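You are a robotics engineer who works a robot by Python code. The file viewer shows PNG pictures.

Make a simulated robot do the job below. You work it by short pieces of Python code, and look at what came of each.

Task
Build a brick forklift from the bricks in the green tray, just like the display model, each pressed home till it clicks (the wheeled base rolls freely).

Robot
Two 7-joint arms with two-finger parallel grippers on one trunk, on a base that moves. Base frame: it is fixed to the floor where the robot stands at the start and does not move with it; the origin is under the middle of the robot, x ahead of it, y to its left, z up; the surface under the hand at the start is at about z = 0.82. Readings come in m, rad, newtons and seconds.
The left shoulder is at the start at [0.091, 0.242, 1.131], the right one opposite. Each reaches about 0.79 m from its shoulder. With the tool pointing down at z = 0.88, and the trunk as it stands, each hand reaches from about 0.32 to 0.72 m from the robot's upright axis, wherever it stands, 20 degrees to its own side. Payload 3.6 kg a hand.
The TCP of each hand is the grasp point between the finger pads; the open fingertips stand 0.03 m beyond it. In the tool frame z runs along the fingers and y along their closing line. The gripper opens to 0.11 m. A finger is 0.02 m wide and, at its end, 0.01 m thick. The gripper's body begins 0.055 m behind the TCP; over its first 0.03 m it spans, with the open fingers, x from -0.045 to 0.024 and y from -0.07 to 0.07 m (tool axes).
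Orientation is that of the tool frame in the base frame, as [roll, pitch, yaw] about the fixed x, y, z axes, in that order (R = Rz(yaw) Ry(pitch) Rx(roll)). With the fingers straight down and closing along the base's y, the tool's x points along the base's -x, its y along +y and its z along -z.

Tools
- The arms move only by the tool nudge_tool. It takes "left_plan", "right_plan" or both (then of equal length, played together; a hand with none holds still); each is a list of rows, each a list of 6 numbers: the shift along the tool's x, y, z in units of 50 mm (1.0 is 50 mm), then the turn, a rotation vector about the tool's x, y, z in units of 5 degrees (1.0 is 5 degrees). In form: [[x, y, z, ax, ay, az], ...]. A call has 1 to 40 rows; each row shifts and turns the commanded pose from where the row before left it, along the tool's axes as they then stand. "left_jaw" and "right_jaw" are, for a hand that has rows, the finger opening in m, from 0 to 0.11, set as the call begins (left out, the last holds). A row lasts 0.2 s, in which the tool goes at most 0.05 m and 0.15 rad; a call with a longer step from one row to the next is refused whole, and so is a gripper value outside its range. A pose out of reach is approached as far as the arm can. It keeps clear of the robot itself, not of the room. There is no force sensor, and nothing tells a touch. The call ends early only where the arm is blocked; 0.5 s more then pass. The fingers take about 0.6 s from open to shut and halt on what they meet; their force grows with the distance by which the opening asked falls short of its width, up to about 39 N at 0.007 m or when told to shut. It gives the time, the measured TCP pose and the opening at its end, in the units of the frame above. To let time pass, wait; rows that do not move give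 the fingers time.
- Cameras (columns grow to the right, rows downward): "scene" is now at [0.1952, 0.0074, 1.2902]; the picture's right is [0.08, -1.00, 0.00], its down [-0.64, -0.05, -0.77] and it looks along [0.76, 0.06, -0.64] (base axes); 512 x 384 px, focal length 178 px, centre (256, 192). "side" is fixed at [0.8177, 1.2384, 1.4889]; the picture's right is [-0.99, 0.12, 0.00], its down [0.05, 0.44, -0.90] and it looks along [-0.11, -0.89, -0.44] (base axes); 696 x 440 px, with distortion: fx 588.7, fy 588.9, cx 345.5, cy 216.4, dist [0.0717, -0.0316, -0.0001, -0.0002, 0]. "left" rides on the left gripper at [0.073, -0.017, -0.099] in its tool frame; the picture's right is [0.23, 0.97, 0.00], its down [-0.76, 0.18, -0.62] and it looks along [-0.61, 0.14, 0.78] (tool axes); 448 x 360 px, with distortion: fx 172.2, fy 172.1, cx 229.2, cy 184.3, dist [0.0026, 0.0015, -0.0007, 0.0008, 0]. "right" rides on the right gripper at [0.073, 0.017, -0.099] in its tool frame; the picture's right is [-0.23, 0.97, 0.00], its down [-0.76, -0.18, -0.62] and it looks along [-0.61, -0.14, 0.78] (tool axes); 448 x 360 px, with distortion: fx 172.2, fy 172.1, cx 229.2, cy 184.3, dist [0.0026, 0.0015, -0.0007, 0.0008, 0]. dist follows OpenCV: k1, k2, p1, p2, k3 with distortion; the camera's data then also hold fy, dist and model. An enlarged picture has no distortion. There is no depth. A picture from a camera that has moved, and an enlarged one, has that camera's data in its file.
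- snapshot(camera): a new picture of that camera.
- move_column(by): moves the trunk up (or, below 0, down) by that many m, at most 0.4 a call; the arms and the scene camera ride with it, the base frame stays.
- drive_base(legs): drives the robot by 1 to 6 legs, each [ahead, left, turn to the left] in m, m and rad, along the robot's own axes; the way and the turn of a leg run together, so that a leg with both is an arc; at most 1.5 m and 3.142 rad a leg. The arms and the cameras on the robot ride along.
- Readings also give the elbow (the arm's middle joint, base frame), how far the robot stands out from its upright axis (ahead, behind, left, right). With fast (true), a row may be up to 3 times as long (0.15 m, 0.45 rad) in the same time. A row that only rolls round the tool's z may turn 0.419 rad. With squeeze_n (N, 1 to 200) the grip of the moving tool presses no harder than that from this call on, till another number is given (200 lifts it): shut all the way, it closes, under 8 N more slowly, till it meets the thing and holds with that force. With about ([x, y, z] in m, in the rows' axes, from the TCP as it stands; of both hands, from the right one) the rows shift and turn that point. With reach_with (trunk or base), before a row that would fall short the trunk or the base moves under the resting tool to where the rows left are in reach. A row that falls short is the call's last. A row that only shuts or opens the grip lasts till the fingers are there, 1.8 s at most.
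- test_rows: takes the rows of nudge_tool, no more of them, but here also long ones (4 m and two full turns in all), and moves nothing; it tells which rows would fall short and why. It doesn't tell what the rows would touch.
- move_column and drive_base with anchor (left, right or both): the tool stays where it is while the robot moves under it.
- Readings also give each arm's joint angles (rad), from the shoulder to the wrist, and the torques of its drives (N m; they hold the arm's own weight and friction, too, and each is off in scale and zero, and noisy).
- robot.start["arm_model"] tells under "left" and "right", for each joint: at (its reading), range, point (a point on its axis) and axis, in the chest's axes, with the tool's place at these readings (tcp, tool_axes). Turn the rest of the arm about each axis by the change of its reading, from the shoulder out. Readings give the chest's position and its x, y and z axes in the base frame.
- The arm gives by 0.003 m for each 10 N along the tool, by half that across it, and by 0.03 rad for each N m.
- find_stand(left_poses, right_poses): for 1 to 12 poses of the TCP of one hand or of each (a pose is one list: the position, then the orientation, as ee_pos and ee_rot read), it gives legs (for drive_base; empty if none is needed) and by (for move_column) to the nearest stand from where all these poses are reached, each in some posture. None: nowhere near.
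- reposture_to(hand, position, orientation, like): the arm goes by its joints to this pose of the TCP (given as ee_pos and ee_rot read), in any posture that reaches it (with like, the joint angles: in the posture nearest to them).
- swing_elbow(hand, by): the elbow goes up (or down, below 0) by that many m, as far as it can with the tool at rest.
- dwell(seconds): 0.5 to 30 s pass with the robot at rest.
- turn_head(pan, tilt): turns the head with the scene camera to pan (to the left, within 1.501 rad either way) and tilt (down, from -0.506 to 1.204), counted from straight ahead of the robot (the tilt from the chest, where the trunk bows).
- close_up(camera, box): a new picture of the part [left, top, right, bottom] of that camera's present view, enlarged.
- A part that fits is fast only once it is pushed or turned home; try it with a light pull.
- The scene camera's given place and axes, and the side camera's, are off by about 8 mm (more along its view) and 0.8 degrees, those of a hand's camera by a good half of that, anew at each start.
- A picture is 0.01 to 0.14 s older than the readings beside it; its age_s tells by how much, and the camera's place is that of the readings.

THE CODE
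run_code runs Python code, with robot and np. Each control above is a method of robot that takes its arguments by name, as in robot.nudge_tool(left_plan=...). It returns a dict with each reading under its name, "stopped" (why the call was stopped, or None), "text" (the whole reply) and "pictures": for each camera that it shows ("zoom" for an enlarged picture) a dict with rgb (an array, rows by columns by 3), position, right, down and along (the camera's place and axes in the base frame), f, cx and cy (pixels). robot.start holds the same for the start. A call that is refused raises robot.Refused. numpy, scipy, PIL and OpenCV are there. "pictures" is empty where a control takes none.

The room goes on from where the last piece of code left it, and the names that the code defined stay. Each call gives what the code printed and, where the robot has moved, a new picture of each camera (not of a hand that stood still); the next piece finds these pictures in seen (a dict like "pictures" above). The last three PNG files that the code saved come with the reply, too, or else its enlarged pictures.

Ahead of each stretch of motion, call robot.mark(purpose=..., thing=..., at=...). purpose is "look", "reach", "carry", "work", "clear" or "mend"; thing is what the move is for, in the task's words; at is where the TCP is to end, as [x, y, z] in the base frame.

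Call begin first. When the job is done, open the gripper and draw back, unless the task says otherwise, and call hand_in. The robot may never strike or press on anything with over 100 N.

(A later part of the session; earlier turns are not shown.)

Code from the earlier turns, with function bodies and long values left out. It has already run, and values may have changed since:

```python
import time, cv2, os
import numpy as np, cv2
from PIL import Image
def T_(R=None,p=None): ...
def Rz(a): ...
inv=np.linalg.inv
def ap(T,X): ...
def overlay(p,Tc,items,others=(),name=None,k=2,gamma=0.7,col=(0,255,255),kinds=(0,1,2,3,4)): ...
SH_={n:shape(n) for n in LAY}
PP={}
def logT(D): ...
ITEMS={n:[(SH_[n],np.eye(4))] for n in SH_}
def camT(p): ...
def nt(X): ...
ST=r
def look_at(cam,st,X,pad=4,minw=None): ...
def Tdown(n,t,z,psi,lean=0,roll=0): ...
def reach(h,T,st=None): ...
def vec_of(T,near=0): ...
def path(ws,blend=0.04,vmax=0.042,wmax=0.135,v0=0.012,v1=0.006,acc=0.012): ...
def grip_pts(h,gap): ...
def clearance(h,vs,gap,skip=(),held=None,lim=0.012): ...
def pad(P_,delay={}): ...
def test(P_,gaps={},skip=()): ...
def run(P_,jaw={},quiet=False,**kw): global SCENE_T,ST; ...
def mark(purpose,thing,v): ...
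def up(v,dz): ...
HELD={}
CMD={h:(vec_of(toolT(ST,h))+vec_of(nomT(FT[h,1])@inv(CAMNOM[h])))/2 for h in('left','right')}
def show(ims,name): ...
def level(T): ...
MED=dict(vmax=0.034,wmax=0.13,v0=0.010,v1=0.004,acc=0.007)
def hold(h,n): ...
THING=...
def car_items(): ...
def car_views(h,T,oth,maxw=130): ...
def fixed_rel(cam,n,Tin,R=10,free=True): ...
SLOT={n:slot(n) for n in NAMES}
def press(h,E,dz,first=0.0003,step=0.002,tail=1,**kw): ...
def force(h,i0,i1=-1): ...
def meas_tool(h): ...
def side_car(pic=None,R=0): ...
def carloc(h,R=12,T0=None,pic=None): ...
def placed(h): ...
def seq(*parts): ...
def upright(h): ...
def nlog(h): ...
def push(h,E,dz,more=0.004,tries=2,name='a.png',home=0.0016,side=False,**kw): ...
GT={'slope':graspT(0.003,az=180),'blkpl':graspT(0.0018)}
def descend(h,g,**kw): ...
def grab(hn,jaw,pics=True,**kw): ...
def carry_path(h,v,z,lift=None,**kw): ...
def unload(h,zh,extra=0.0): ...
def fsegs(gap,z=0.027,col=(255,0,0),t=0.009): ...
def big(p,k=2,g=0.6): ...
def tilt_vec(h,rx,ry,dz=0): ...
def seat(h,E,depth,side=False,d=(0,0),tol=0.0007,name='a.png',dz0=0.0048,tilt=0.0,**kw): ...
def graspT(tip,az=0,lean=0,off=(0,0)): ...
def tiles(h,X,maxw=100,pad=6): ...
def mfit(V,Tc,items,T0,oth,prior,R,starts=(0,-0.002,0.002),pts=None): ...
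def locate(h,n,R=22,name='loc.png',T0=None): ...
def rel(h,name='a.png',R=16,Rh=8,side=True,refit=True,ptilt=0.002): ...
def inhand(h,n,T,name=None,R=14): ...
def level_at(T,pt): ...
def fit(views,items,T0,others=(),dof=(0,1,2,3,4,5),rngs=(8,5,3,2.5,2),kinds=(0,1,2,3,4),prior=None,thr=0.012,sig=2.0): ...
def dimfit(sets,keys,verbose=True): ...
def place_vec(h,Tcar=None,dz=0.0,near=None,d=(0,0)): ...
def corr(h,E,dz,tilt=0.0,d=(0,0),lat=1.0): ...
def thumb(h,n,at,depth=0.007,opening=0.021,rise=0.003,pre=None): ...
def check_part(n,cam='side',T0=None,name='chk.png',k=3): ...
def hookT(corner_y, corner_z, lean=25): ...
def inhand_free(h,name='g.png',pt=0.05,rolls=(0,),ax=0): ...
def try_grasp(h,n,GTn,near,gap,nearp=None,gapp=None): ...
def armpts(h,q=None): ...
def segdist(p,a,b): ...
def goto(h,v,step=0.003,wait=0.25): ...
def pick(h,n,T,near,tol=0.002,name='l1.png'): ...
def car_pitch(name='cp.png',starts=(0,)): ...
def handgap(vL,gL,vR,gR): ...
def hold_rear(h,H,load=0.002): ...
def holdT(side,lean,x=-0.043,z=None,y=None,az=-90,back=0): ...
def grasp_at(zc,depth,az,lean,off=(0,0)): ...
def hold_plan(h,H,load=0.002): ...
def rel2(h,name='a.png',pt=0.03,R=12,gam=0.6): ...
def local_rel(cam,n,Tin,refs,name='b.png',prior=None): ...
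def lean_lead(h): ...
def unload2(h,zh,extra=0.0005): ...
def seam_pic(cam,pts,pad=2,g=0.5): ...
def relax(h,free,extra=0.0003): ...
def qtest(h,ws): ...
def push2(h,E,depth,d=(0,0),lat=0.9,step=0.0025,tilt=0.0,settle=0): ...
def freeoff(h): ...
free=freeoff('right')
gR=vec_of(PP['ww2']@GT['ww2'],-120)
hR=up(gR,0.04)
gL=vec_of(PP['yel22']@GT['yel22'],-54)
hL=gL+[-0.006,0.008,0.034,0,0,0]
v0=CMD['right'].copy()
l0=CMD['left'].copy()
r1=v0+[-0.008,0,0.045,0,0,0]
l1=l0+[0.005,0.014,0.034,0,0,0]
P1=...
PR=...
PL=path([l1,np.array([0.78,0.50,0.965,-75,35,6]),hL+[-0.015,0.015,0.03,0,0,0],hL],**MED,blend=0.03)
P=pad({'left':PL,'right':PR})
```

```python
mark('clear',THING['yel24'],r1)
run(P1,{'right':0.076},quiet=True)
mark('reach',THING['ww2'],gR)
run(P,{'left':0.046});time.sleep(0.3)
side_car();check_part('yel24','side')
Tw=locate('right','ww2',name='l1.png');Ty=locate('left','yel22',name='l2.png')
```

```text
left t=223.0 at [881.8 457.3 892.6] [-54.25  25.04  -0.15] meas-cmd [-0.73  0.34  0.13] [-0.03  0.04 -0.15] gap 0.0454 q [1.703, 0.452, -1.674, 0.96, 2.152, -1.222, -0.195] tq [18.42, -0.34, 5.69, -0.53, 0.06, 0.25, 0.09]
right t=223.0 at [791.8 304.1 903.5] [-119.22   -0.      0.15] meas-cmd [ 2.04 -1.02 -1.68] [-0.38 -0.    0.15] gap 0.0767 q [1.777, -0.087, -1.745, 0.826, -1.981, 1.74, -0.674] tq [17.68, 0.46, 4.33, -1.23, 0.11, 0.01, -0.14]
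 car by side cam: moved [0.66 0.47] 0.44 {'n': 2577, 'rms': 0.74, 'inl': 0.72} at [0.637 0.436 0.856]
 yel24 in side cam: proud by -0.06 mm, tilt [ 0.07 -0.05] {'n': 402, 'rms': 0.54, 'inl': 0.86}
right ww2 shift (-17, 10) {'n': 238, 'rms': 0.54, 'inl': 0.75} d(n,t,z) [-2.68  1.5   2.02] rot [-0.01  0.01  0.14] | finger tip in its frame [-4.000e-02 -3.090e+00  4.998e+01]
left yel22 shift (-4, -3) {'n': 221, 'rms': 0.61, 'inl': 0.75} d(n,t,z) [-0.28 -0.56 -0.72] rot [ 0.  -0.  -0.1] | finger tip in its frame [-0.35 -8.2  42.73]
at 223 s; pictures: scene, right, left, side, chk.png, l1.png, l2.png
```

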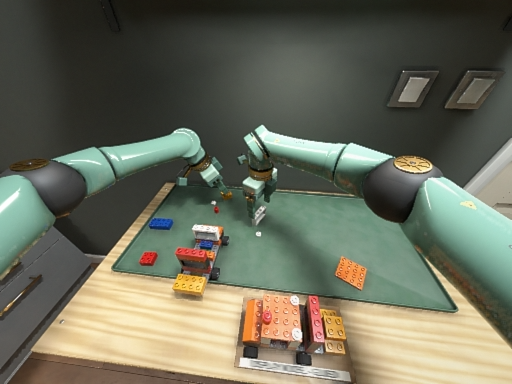

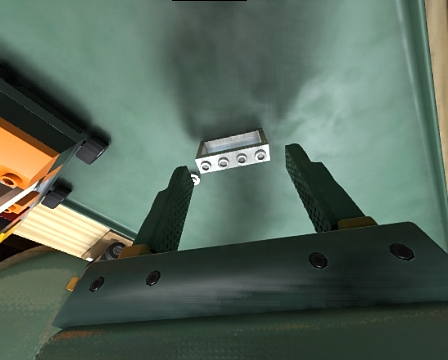

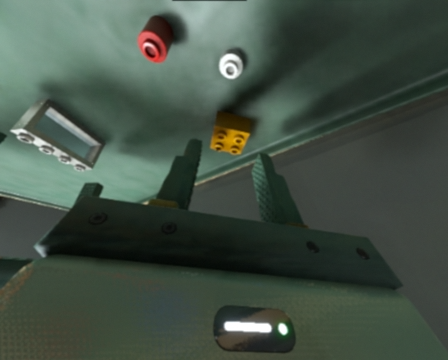

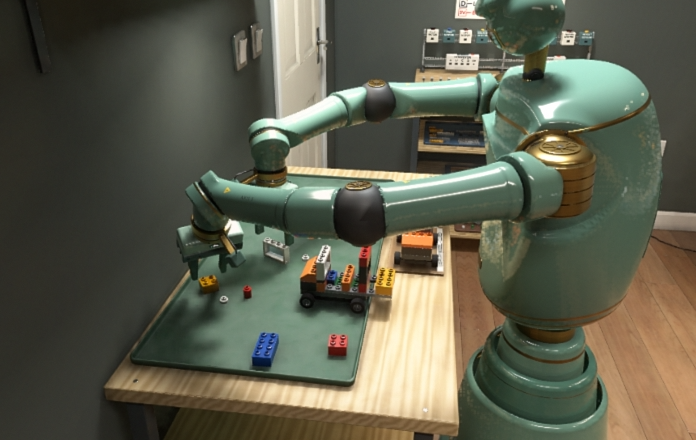

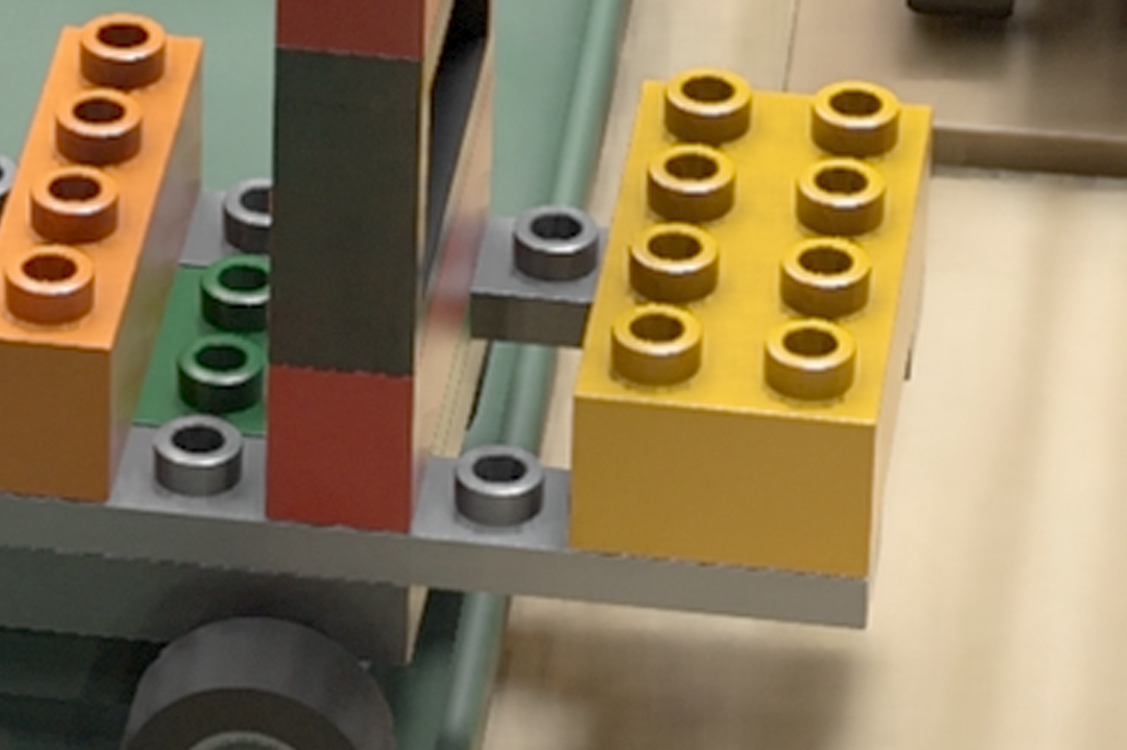

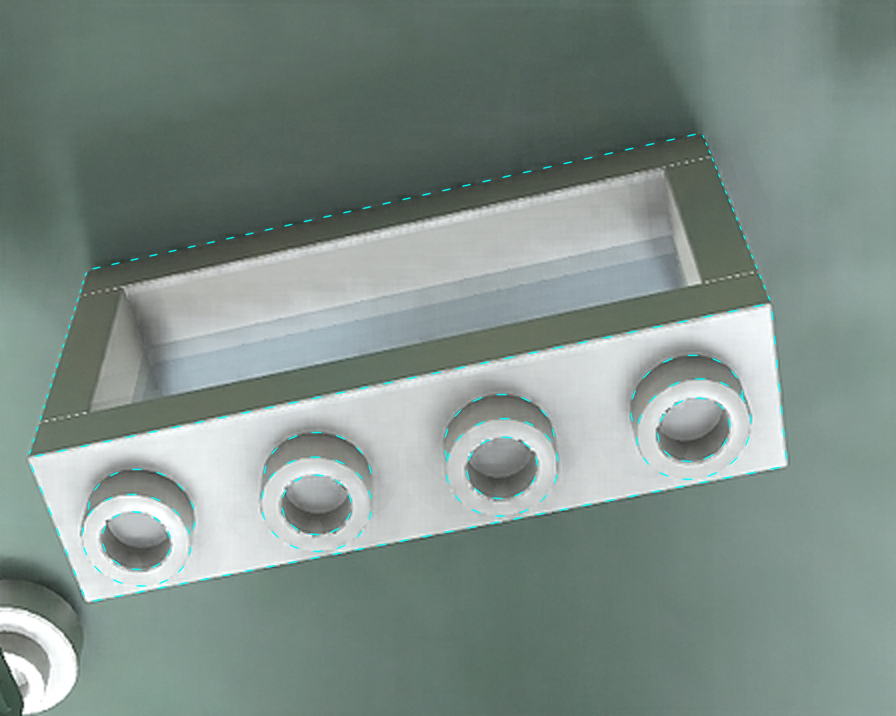

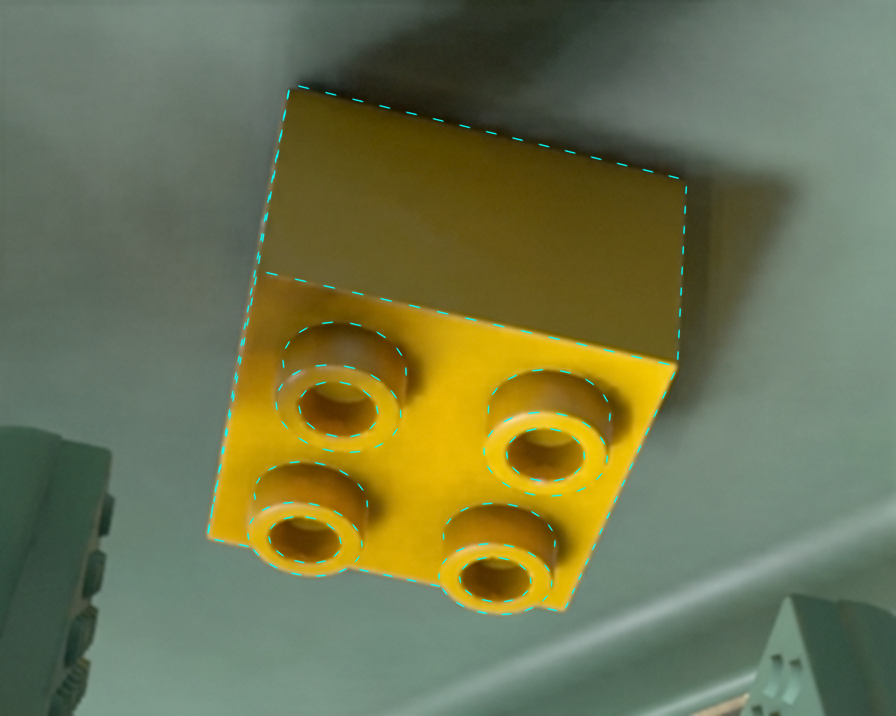

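```python
r=pick('right','ww2',Tw,-120)
if r is True:
    Th=inhand_free('right',name=None,rolls=(0,),ax=1)
    upright('right');v=place_vec('right',dz=0.010,near=-170);print(v)
    v0=CMD['right'];a=v0+[-0.01,-0.005,0.09,-5,0,0];m=np.array([0.64,0.34,0.995,-165,0,0]);b=v.copy();b[2]=0.995
    P={'right':path([v0,up(v0,0.03),a,m,b,v],**MED,blend=0.025)}
    ok=test(P);print(clearance('right',P['right'],0.0626,held=HELD['right'],lim=0.025),[handgap(CMD['left'],0.046,b_,0.063)[0] for b_ in P['right']])
    pl,_=armpts('left')
    def armgap(v,gap,h='right',o='left'):
        pl,_=armpts(o);X=np.array([nt(x) for x in ap(Tdown(*v),grip_pts(h,gap)[0][::3])])
        return round(min(min(segdist(x,pl[3],pl[5]),segdist(x,pl[1],pl[3])) for x in X),3)
    print([armgap(b_,0.063) for b_ in P['right'][-8:]])
```

```text
right t=224.2 at [788.3 304.6 866.8] [-1.1905e+02 -6.0000e-02  2.6000e-01] meas-cmd [ 1.2  -2.07 -0.4 ] [-0.35 -0.06  0.26] gap 0.0767 q [1.707, -0.096, -1.758, 0.81, -1.997, 1.672, -0.644] tq [17.9, 0.74, 4.13, -0.44, -0.02, -0.05, -0.05]
right ww2 shift (2, -4) {'n': 248, 'rms': 0.72, 'inl': 0.71} d(n,t,z) [ 0.49  0.09 -0.46] rot [-0.01  0.01 -0.06] | finger tip in its frame [-0.32  0.38 12.46]
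tool vs wanted [-0.32 -0.38 -0.46]
right t=225.3 at [788.7 303.8 864.7] [-118.59   -0.      0.26] meas-cmd [ 1.59 -2.8  -2.5 ] [ 0.11 -0.    0.26] gap 0.0629 q [1.705, -0.099, -1.759, 0.803, -1.995, 1.672, -0.654] tq [17.38, 0.55, 3.84, -0.36, 0.02, -0.04, -0.07]
in hand right ww2 (-3, 2) {'n': 202, 'rms': 0.69, 'inl': 0.72} p(mm)=[ 0.13 -0.2  41.28] rpy=[ 1.7995e+02 -1.1000e-01  2.8000e-01] tip above its foot 12.3
0 {'n': 211, 'rms': 0.6, 'inl': 0.82} p(mm)=[-4.000e-02 -1.300e-01  4.118e+01] rpy=[179.84  -0.48   0.19] tilt [-0.16  0.48] tip above foot 12.2
[   0.61290495    0.4369816     0.93311713 -181.56951305   -0.
   -0.        ]
rows 16 every row is in reach
 clear right {'base': (6.6, 'held', 15.0)}
{'base': (6.6, 'held', 15.0)} [42, 50, 64, 79, 86, 95, 107, 117, 128, 127, 114, 104, 98, 100, 103, 106]
[np.float64(0.177), np.float64(0.161), np.float64(0.135), np.float64(0.109), np.float64(0.098), np.float64(0.103), np.float64(0.108), np.float64(0.112)]
at 225 s; pictures: scene, right, side, l1.png, g_right.png
```

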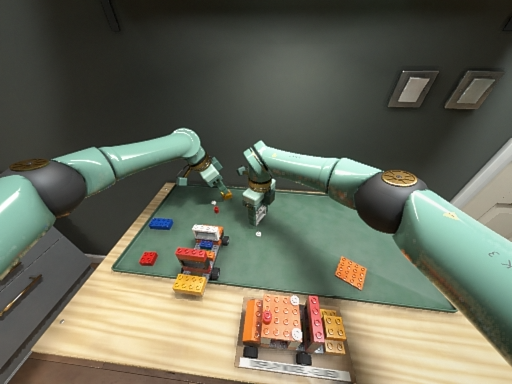

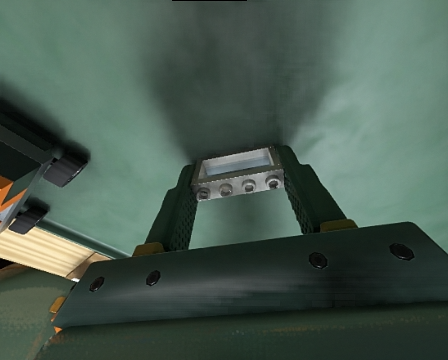

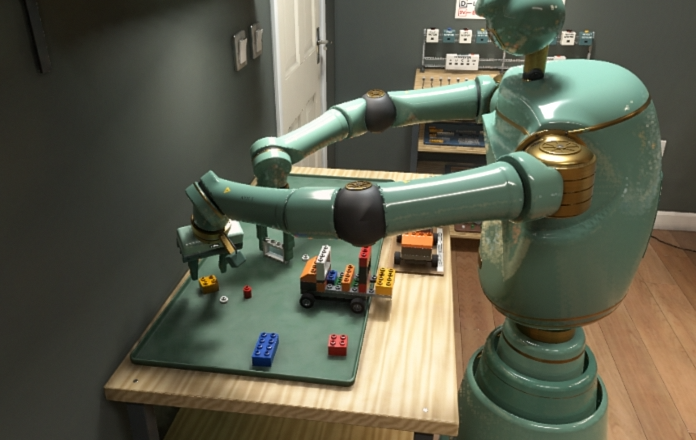

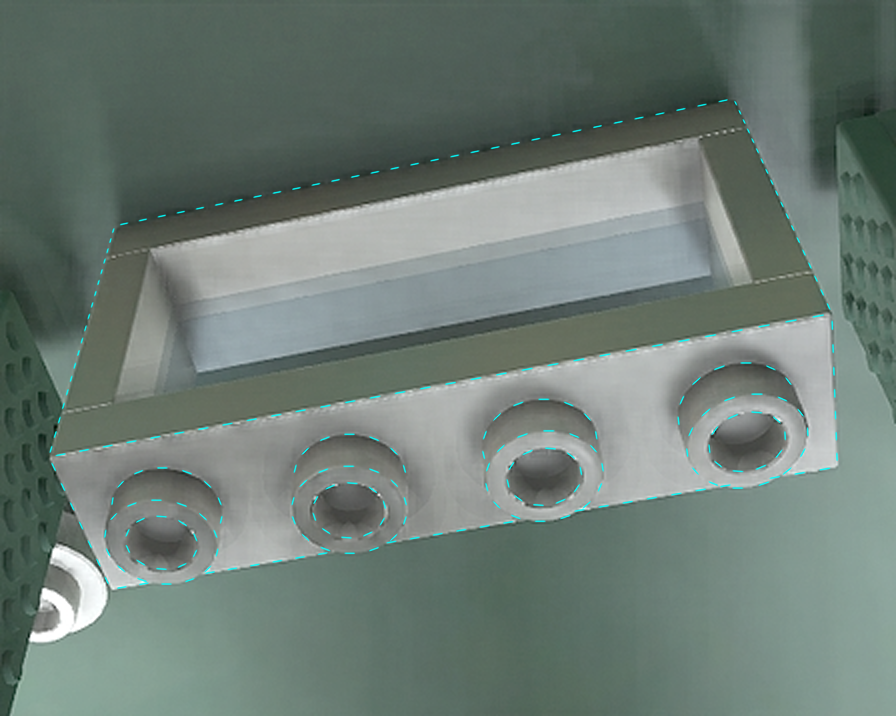

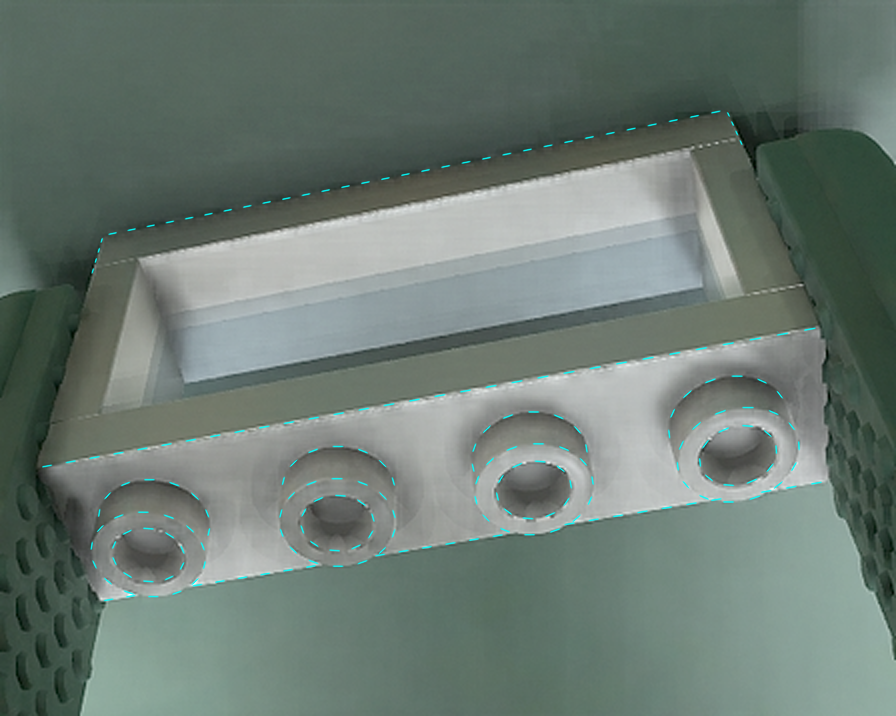

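```python
mark('carry',THING['ww2'],place_vec('right',near=-170))
run(P);time.sleep(0.3)
E=rel('right',ptilt=0.01)
```

```text
right t=228.8 at [614.8 435.1 932. ] [-181.9    -0.      0.26] meas-cmd [ 1.94 -1.86 -1.12] [-0.33 -0.    0.26] gap 0.0629 q [1.73, -0.272, -1.559, 1.25, -2.232, 1.92, 0.955] tq [14.21, 0.74, 6.12, 0.31, 0.02, -0.06, -0.05]
 car in right (-2, 2) {'n': 1003, 'rms': 0.84, 'inl': 0.61} vs map: d [ 2.47 -0.54  1.76] rot [0.13 0.17 0.11]
 held ww2 (-1, 0) {'n': 203, 'rms': 0.64, 'inl': 0.77} moved in the grip [-0.05 -0.14  0.16] [-0.19  0.41  0.13] tip above its foot 12.1
 => hand cam: part - slot (mm) [ 2.53 -0.72  8.47] rot (deg) [-0.06  0.58  0.03]
 => side cam: part - slot (mm) [ 2.55 -0.72  8.82] rot [-0.07  0.55  0.02] 0.96 51 | car vs map [-0.09 -0.4   0.22] [-0.04  0.12  0.07] 0.71
at 229 s; pictures: scene, right, side, a.png
```

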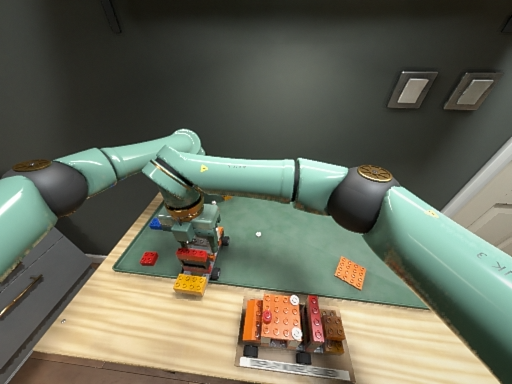

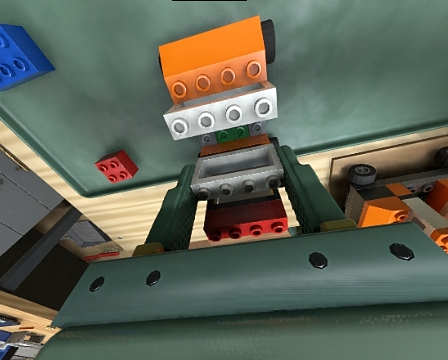

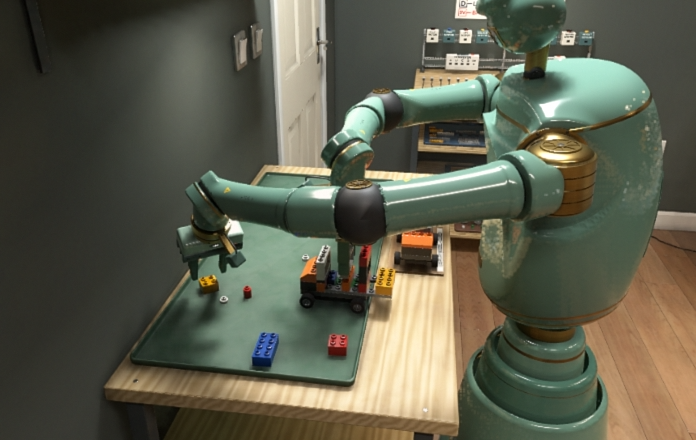

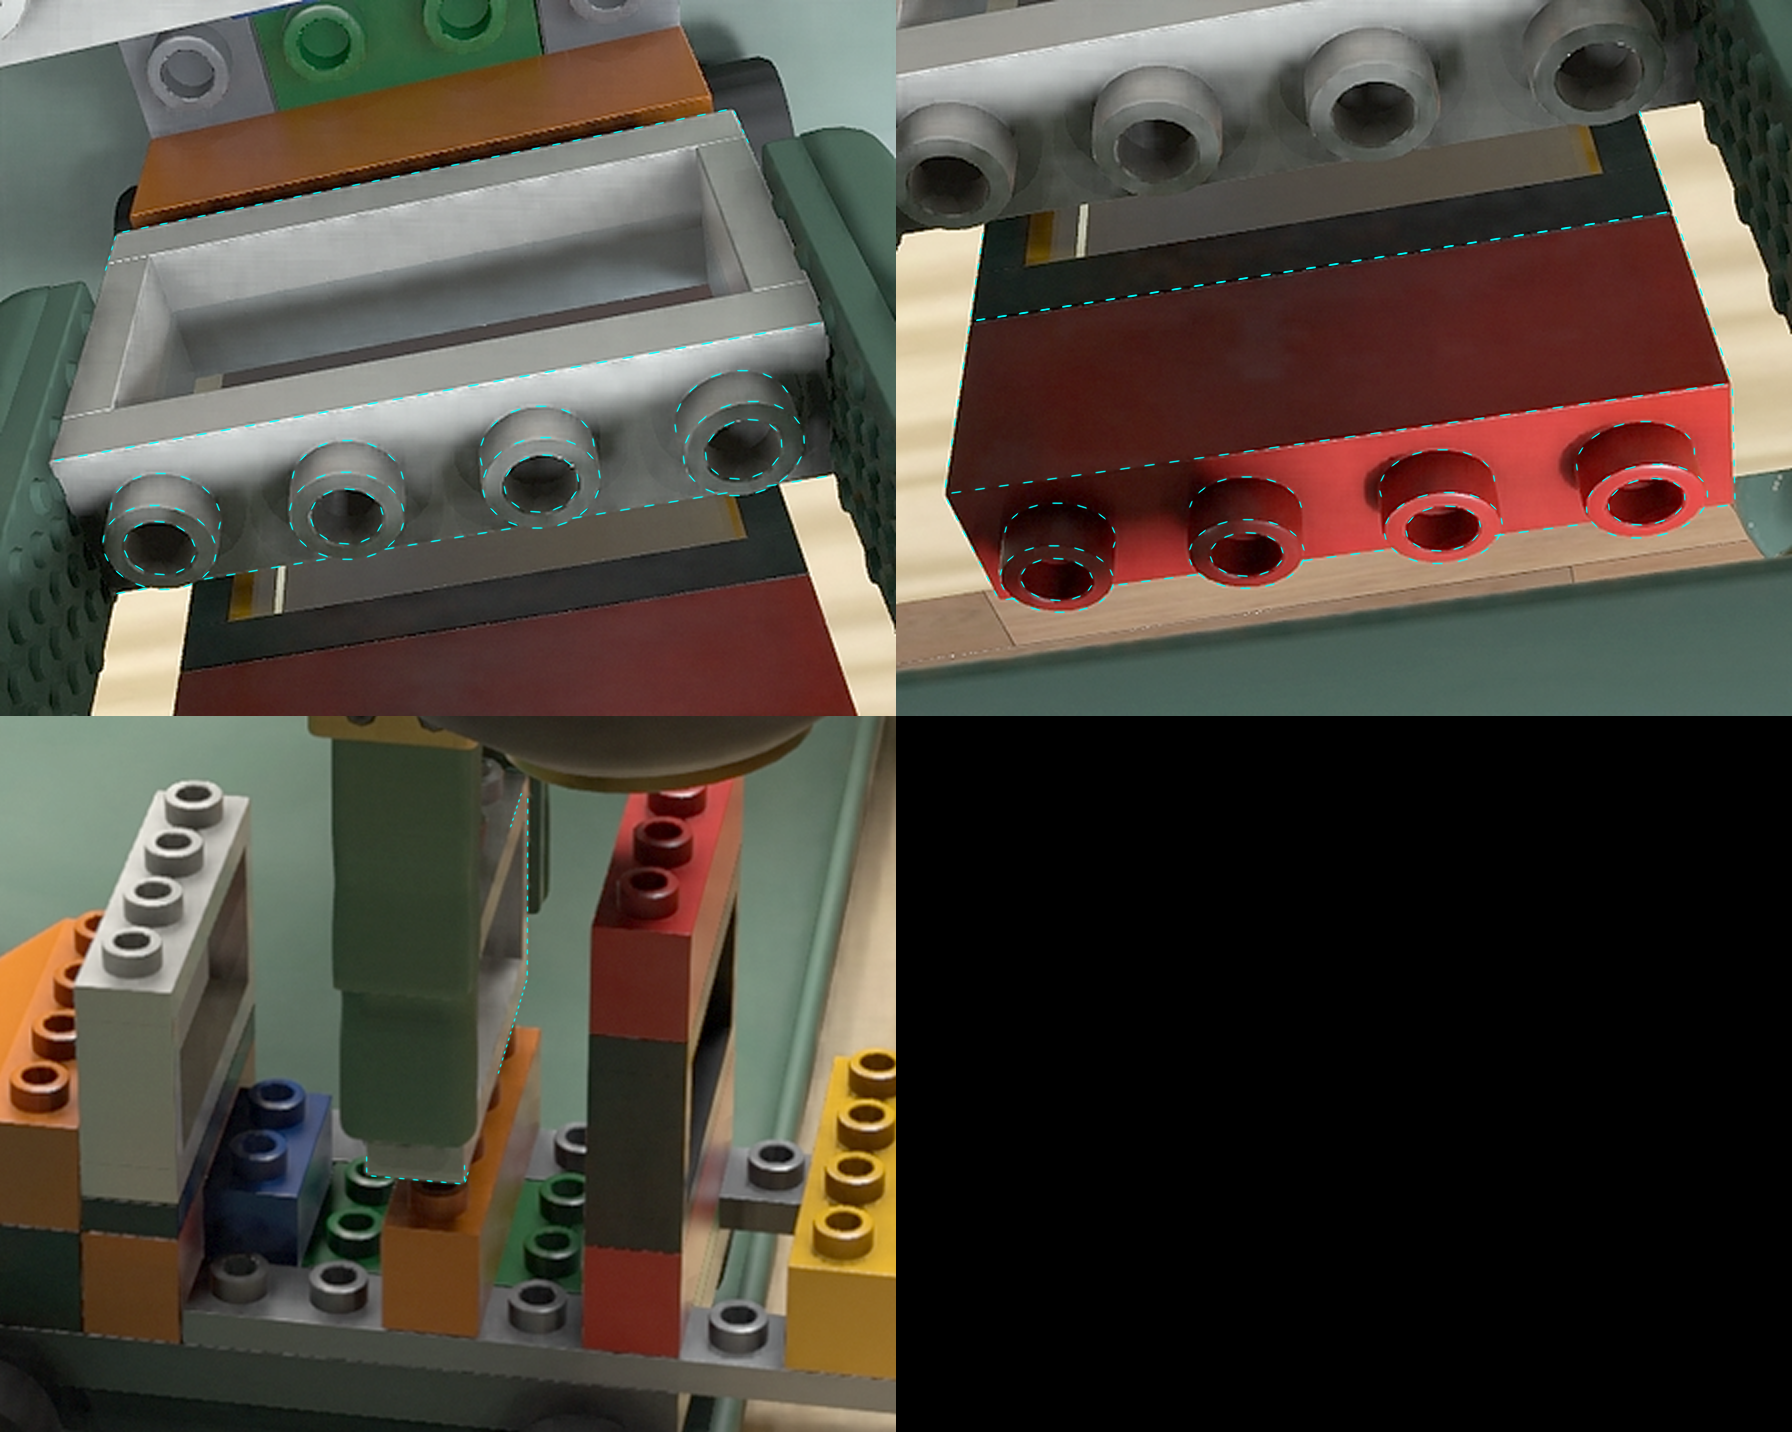

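```python
free=freeoff('right')
E,zh=seat('right',E,-0.0065,side=True,home=0.0005,tries=0,tilt=(0.0,0.9))
```

```text
car in right (2, 7) {'n': 1046, 'rms': 0.88, 'inl': 0.58} vs map: d [ 2.31 -0.16  1.44] rot [0.24 0.32 0.08]
 held ww2 0 {'n': 199, 'rms': 0.61, 'inl': 0.76} moved in the grip [-0.03  0.01 -0.03] [-0.02  0.02  0.02] tip above its foot 12.2
 => hand cam: part - slot (mm) [0.13 0.25 5.16] rot (deg) [0.04 0.23 0.05]
 => side cam: part - slot (mm) [0.13 0.25 5.48] rot [0.04 0.18 0.03] 0.96 49 | car vs map [-0.08 -0.42  0.23] [-0.04  0.11  0.07] 0.71
right t=231.0 at [611.5 436.5 924.6] [-1.8179e+02 -4.0000e-01  9.0000e-02] meas-cmd [ 1.32 -0.99  6.81] [-0.16  0.13  0.09] gap 0.0629 q [1.71, -0.276, -1.573, 1.257, -2.246, 1.902, 0.972] tq [9.14, -0.19, 1.37, -0.13, -0.04, -0.1, -0.09]
force [-1.6 -4.5 15.6] cmd dz -6.5
 car in right (5, -2) {'n': 1007, 'rms': 0.9, 'inl': 0.54} vs map: d [ 2.21 -0.23 -4.85] rot [0.09 0.14 0.03]
 held ww2 (0, 0) {'n': 204, 'rms': 0.64, 'inl': 0.77} moved in the grip [ 0.16 -0.02  0.13] [-0.01 -0.05 -0.  ] tip above its foot 12.0
 => hand cam: part - slot (mm) [-0.01  0.05 -0.17] rot (deg) [-0.12  0.    0.07]
 => side cam: part - slot (mm) [-0.16  0.05  0.17] rot [-0.12 -0.03  0.05] 0.85 47 | car vs map [ 0.03 -0.41  0.21] [-0.04  0.11  0.03] 0.7
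at 231 s; pictures: scene, right, side, a.png
```

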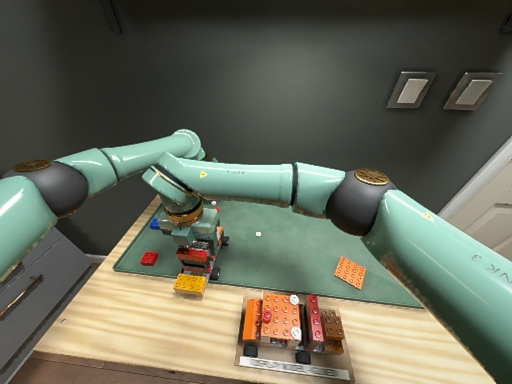

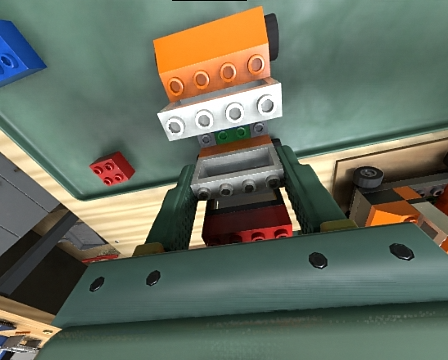

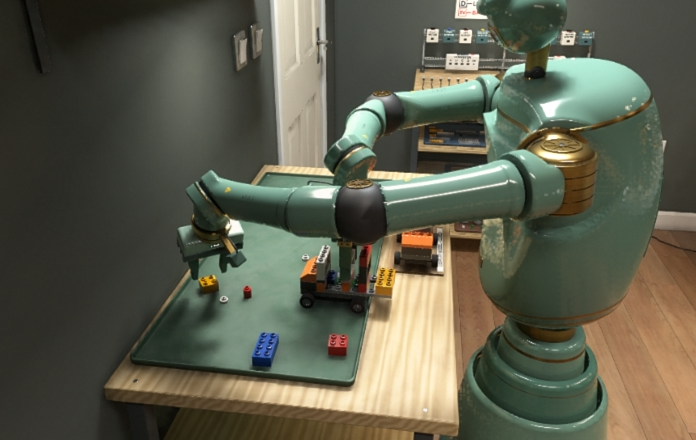

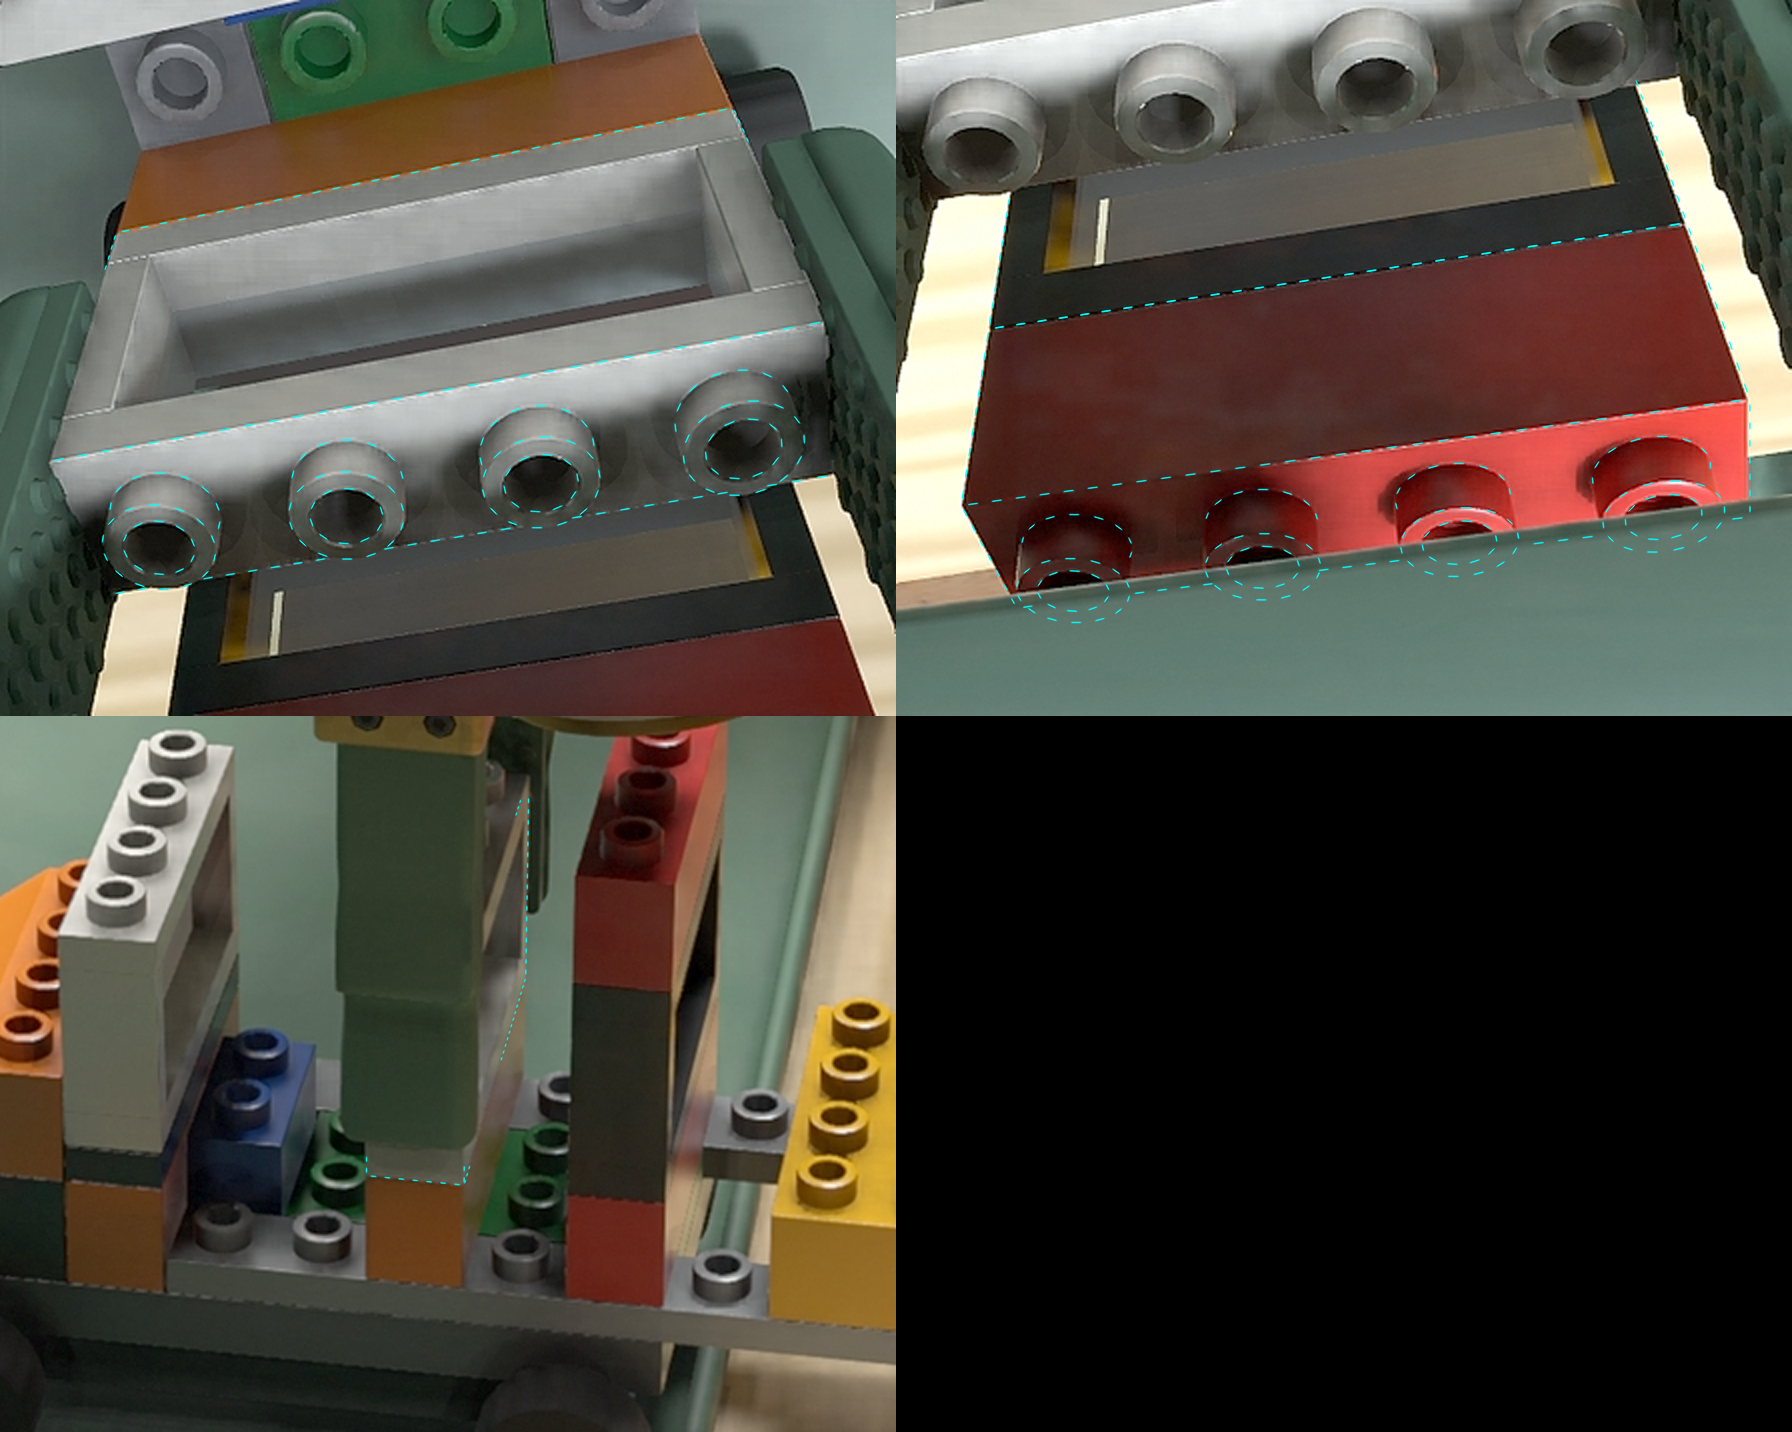

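```python
unload('right',zh,0.0005);placed('right')
for az in (90,-90):
    Gr=graspT(0.0024,az,0);g=vec_of(PP['roof']@Gr,-120)
    if abs(g[3]+120)<10: GT['roof']=Gr;gR=g
for k in range(4):
    S=T_(Rz(k*np.pi/2),SLOT['roof'][:3,3])
    if abs(vec_of(PP['base']@S@GT['roof'],-180)[3]+182)<10: SLOT['roof']=S
hR=up(gR,0.032);v0=CMD['right'].copy()
P={'right':[v0]+path([v0,up(v0,0.003),up(v0,0.062),np.array([0.64,0.25,0.985,-160,0,0]),up(hR,0.045),hR],**MED,blend=0.025)}
ok=test(P,{'right':0.078});c=clearance('right',P['right'],0.078,lim=0.03);print(c,gR)
if ok and min(x[0] for x in c.values())>4:
    mark('reach',THING['roof'],gR)
    run(P,{'right':0.078});time.sleep(0.3)
    side_car();check_part('ww2','side')
    Tr=locate('right','roof',name='l1.png')
```

```text
rows 19 every row is in reach
 clear right {'base': (7.0, 'finger', 1.5)}
{'base': (7.0, 'finger', 1.5), 'rim': (25.4, 'finger', 18.0), 'roof': (26.0, 'finger', 18.0)} [ 6.29202122e-01  5.14224903e-02  8.55575917e-01 -1.19748984e+02
 -0.00000000e+00 -0.00000000e+00]
right t=236.6 at [629.7  50.2 886.8] [-1.1979e+02  1.7000e-01  2.0000e-02] meas-cmd [ 0.52 -1.21 -0.78] [-0.04  0.17  0.02] gap 0.0777 q [1.772, 0.946, -1.766, 2.108, -2.182, 1.686, -0.368] tq [11.49, 1.34, 5.44, 0.41, -0.03, -0.08, -0.1]
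 car by side cam: moved [-0.27  0.64] 0.03 {'n': 2672, 'rms': 0.74, 'inl': 0.72} at [0.637 0.436 0.856]
 ww2 in side cam: proud by 0.02 mm, tilt [-0.06 -0.23] {'n': 284, 'rms': 0.55, 'inl': 0.87}
right roof shift (-11, 8) {'n': 653, 'rms': 0.52, 'inl': 0.86} d(n,t,z) [-2.63  0.91  1.97] rot [-0.    0.    0.02] | finger tip in its frame [-2.74 -0.52 32.43]
at 237 s; pictures: scene, right, side, chk.png, l1.png
```

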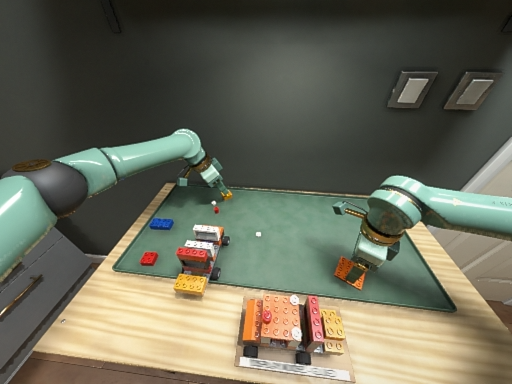

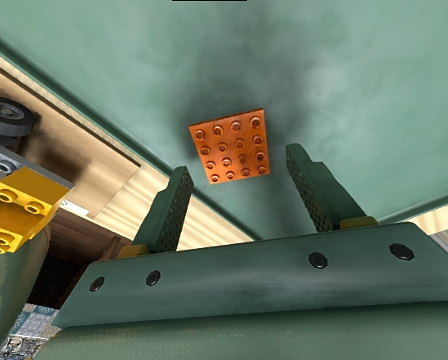

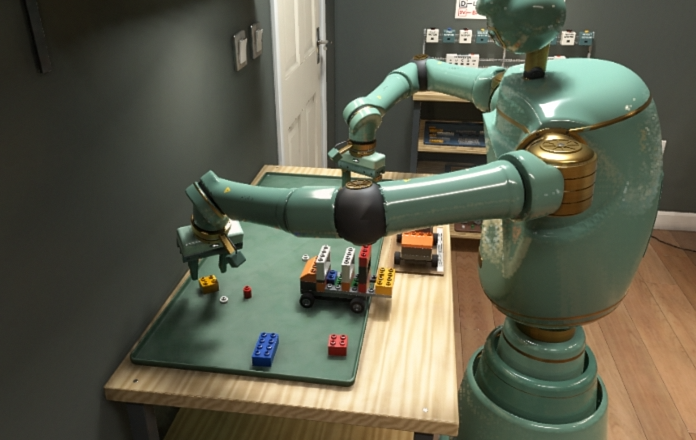

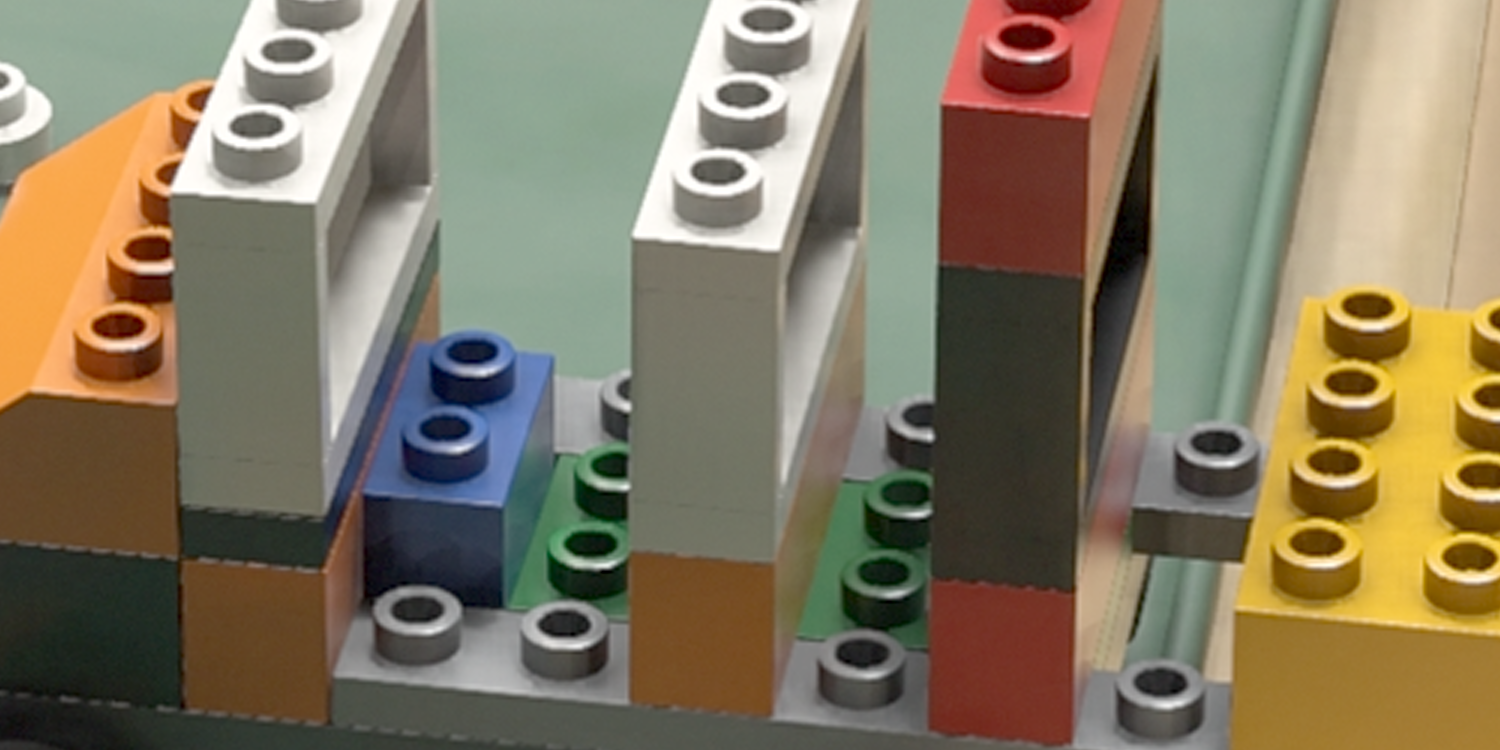

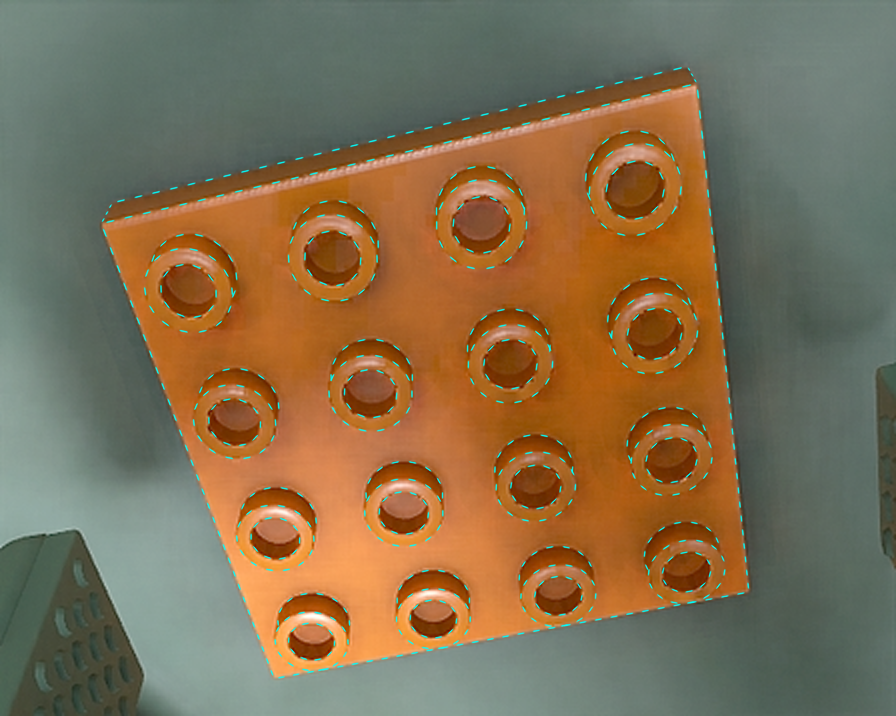

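```python
Tm=PP['model'];X=np.vstack([ap(Tm@t,s.E[::9]) for s,t in ITEMS['model']])
p=look_at('scene',ST,X);Tc=camT(p)
it=[(SH_['base'],np.eye(4))]+[(SH_[n],SLOT[n]) for n in SLOT]
T,info=fit([(p,Tc)],it,Tm,[],rngs=(8,5,3,2.5),prior=[0.003]*3+[0.004,0.004,0.02]);print(info,np.round(logT(inv(Tm)@T)*1000,2))
a=overlay(p,Tc,[(s,T@t) for s,t in it],[],k=3);Image.fromarray(a).save('m1.png');Image.fromarray(big(p,3)).save('m2.png')
```

```text
{'n': 2911, 'rms': 0.64, 'inl': 0.81} [ 0.28 -0.12 -0.36 -0.38 -0.48 -0.08]
at 237 s; pictures: m1.png, m2.png
```

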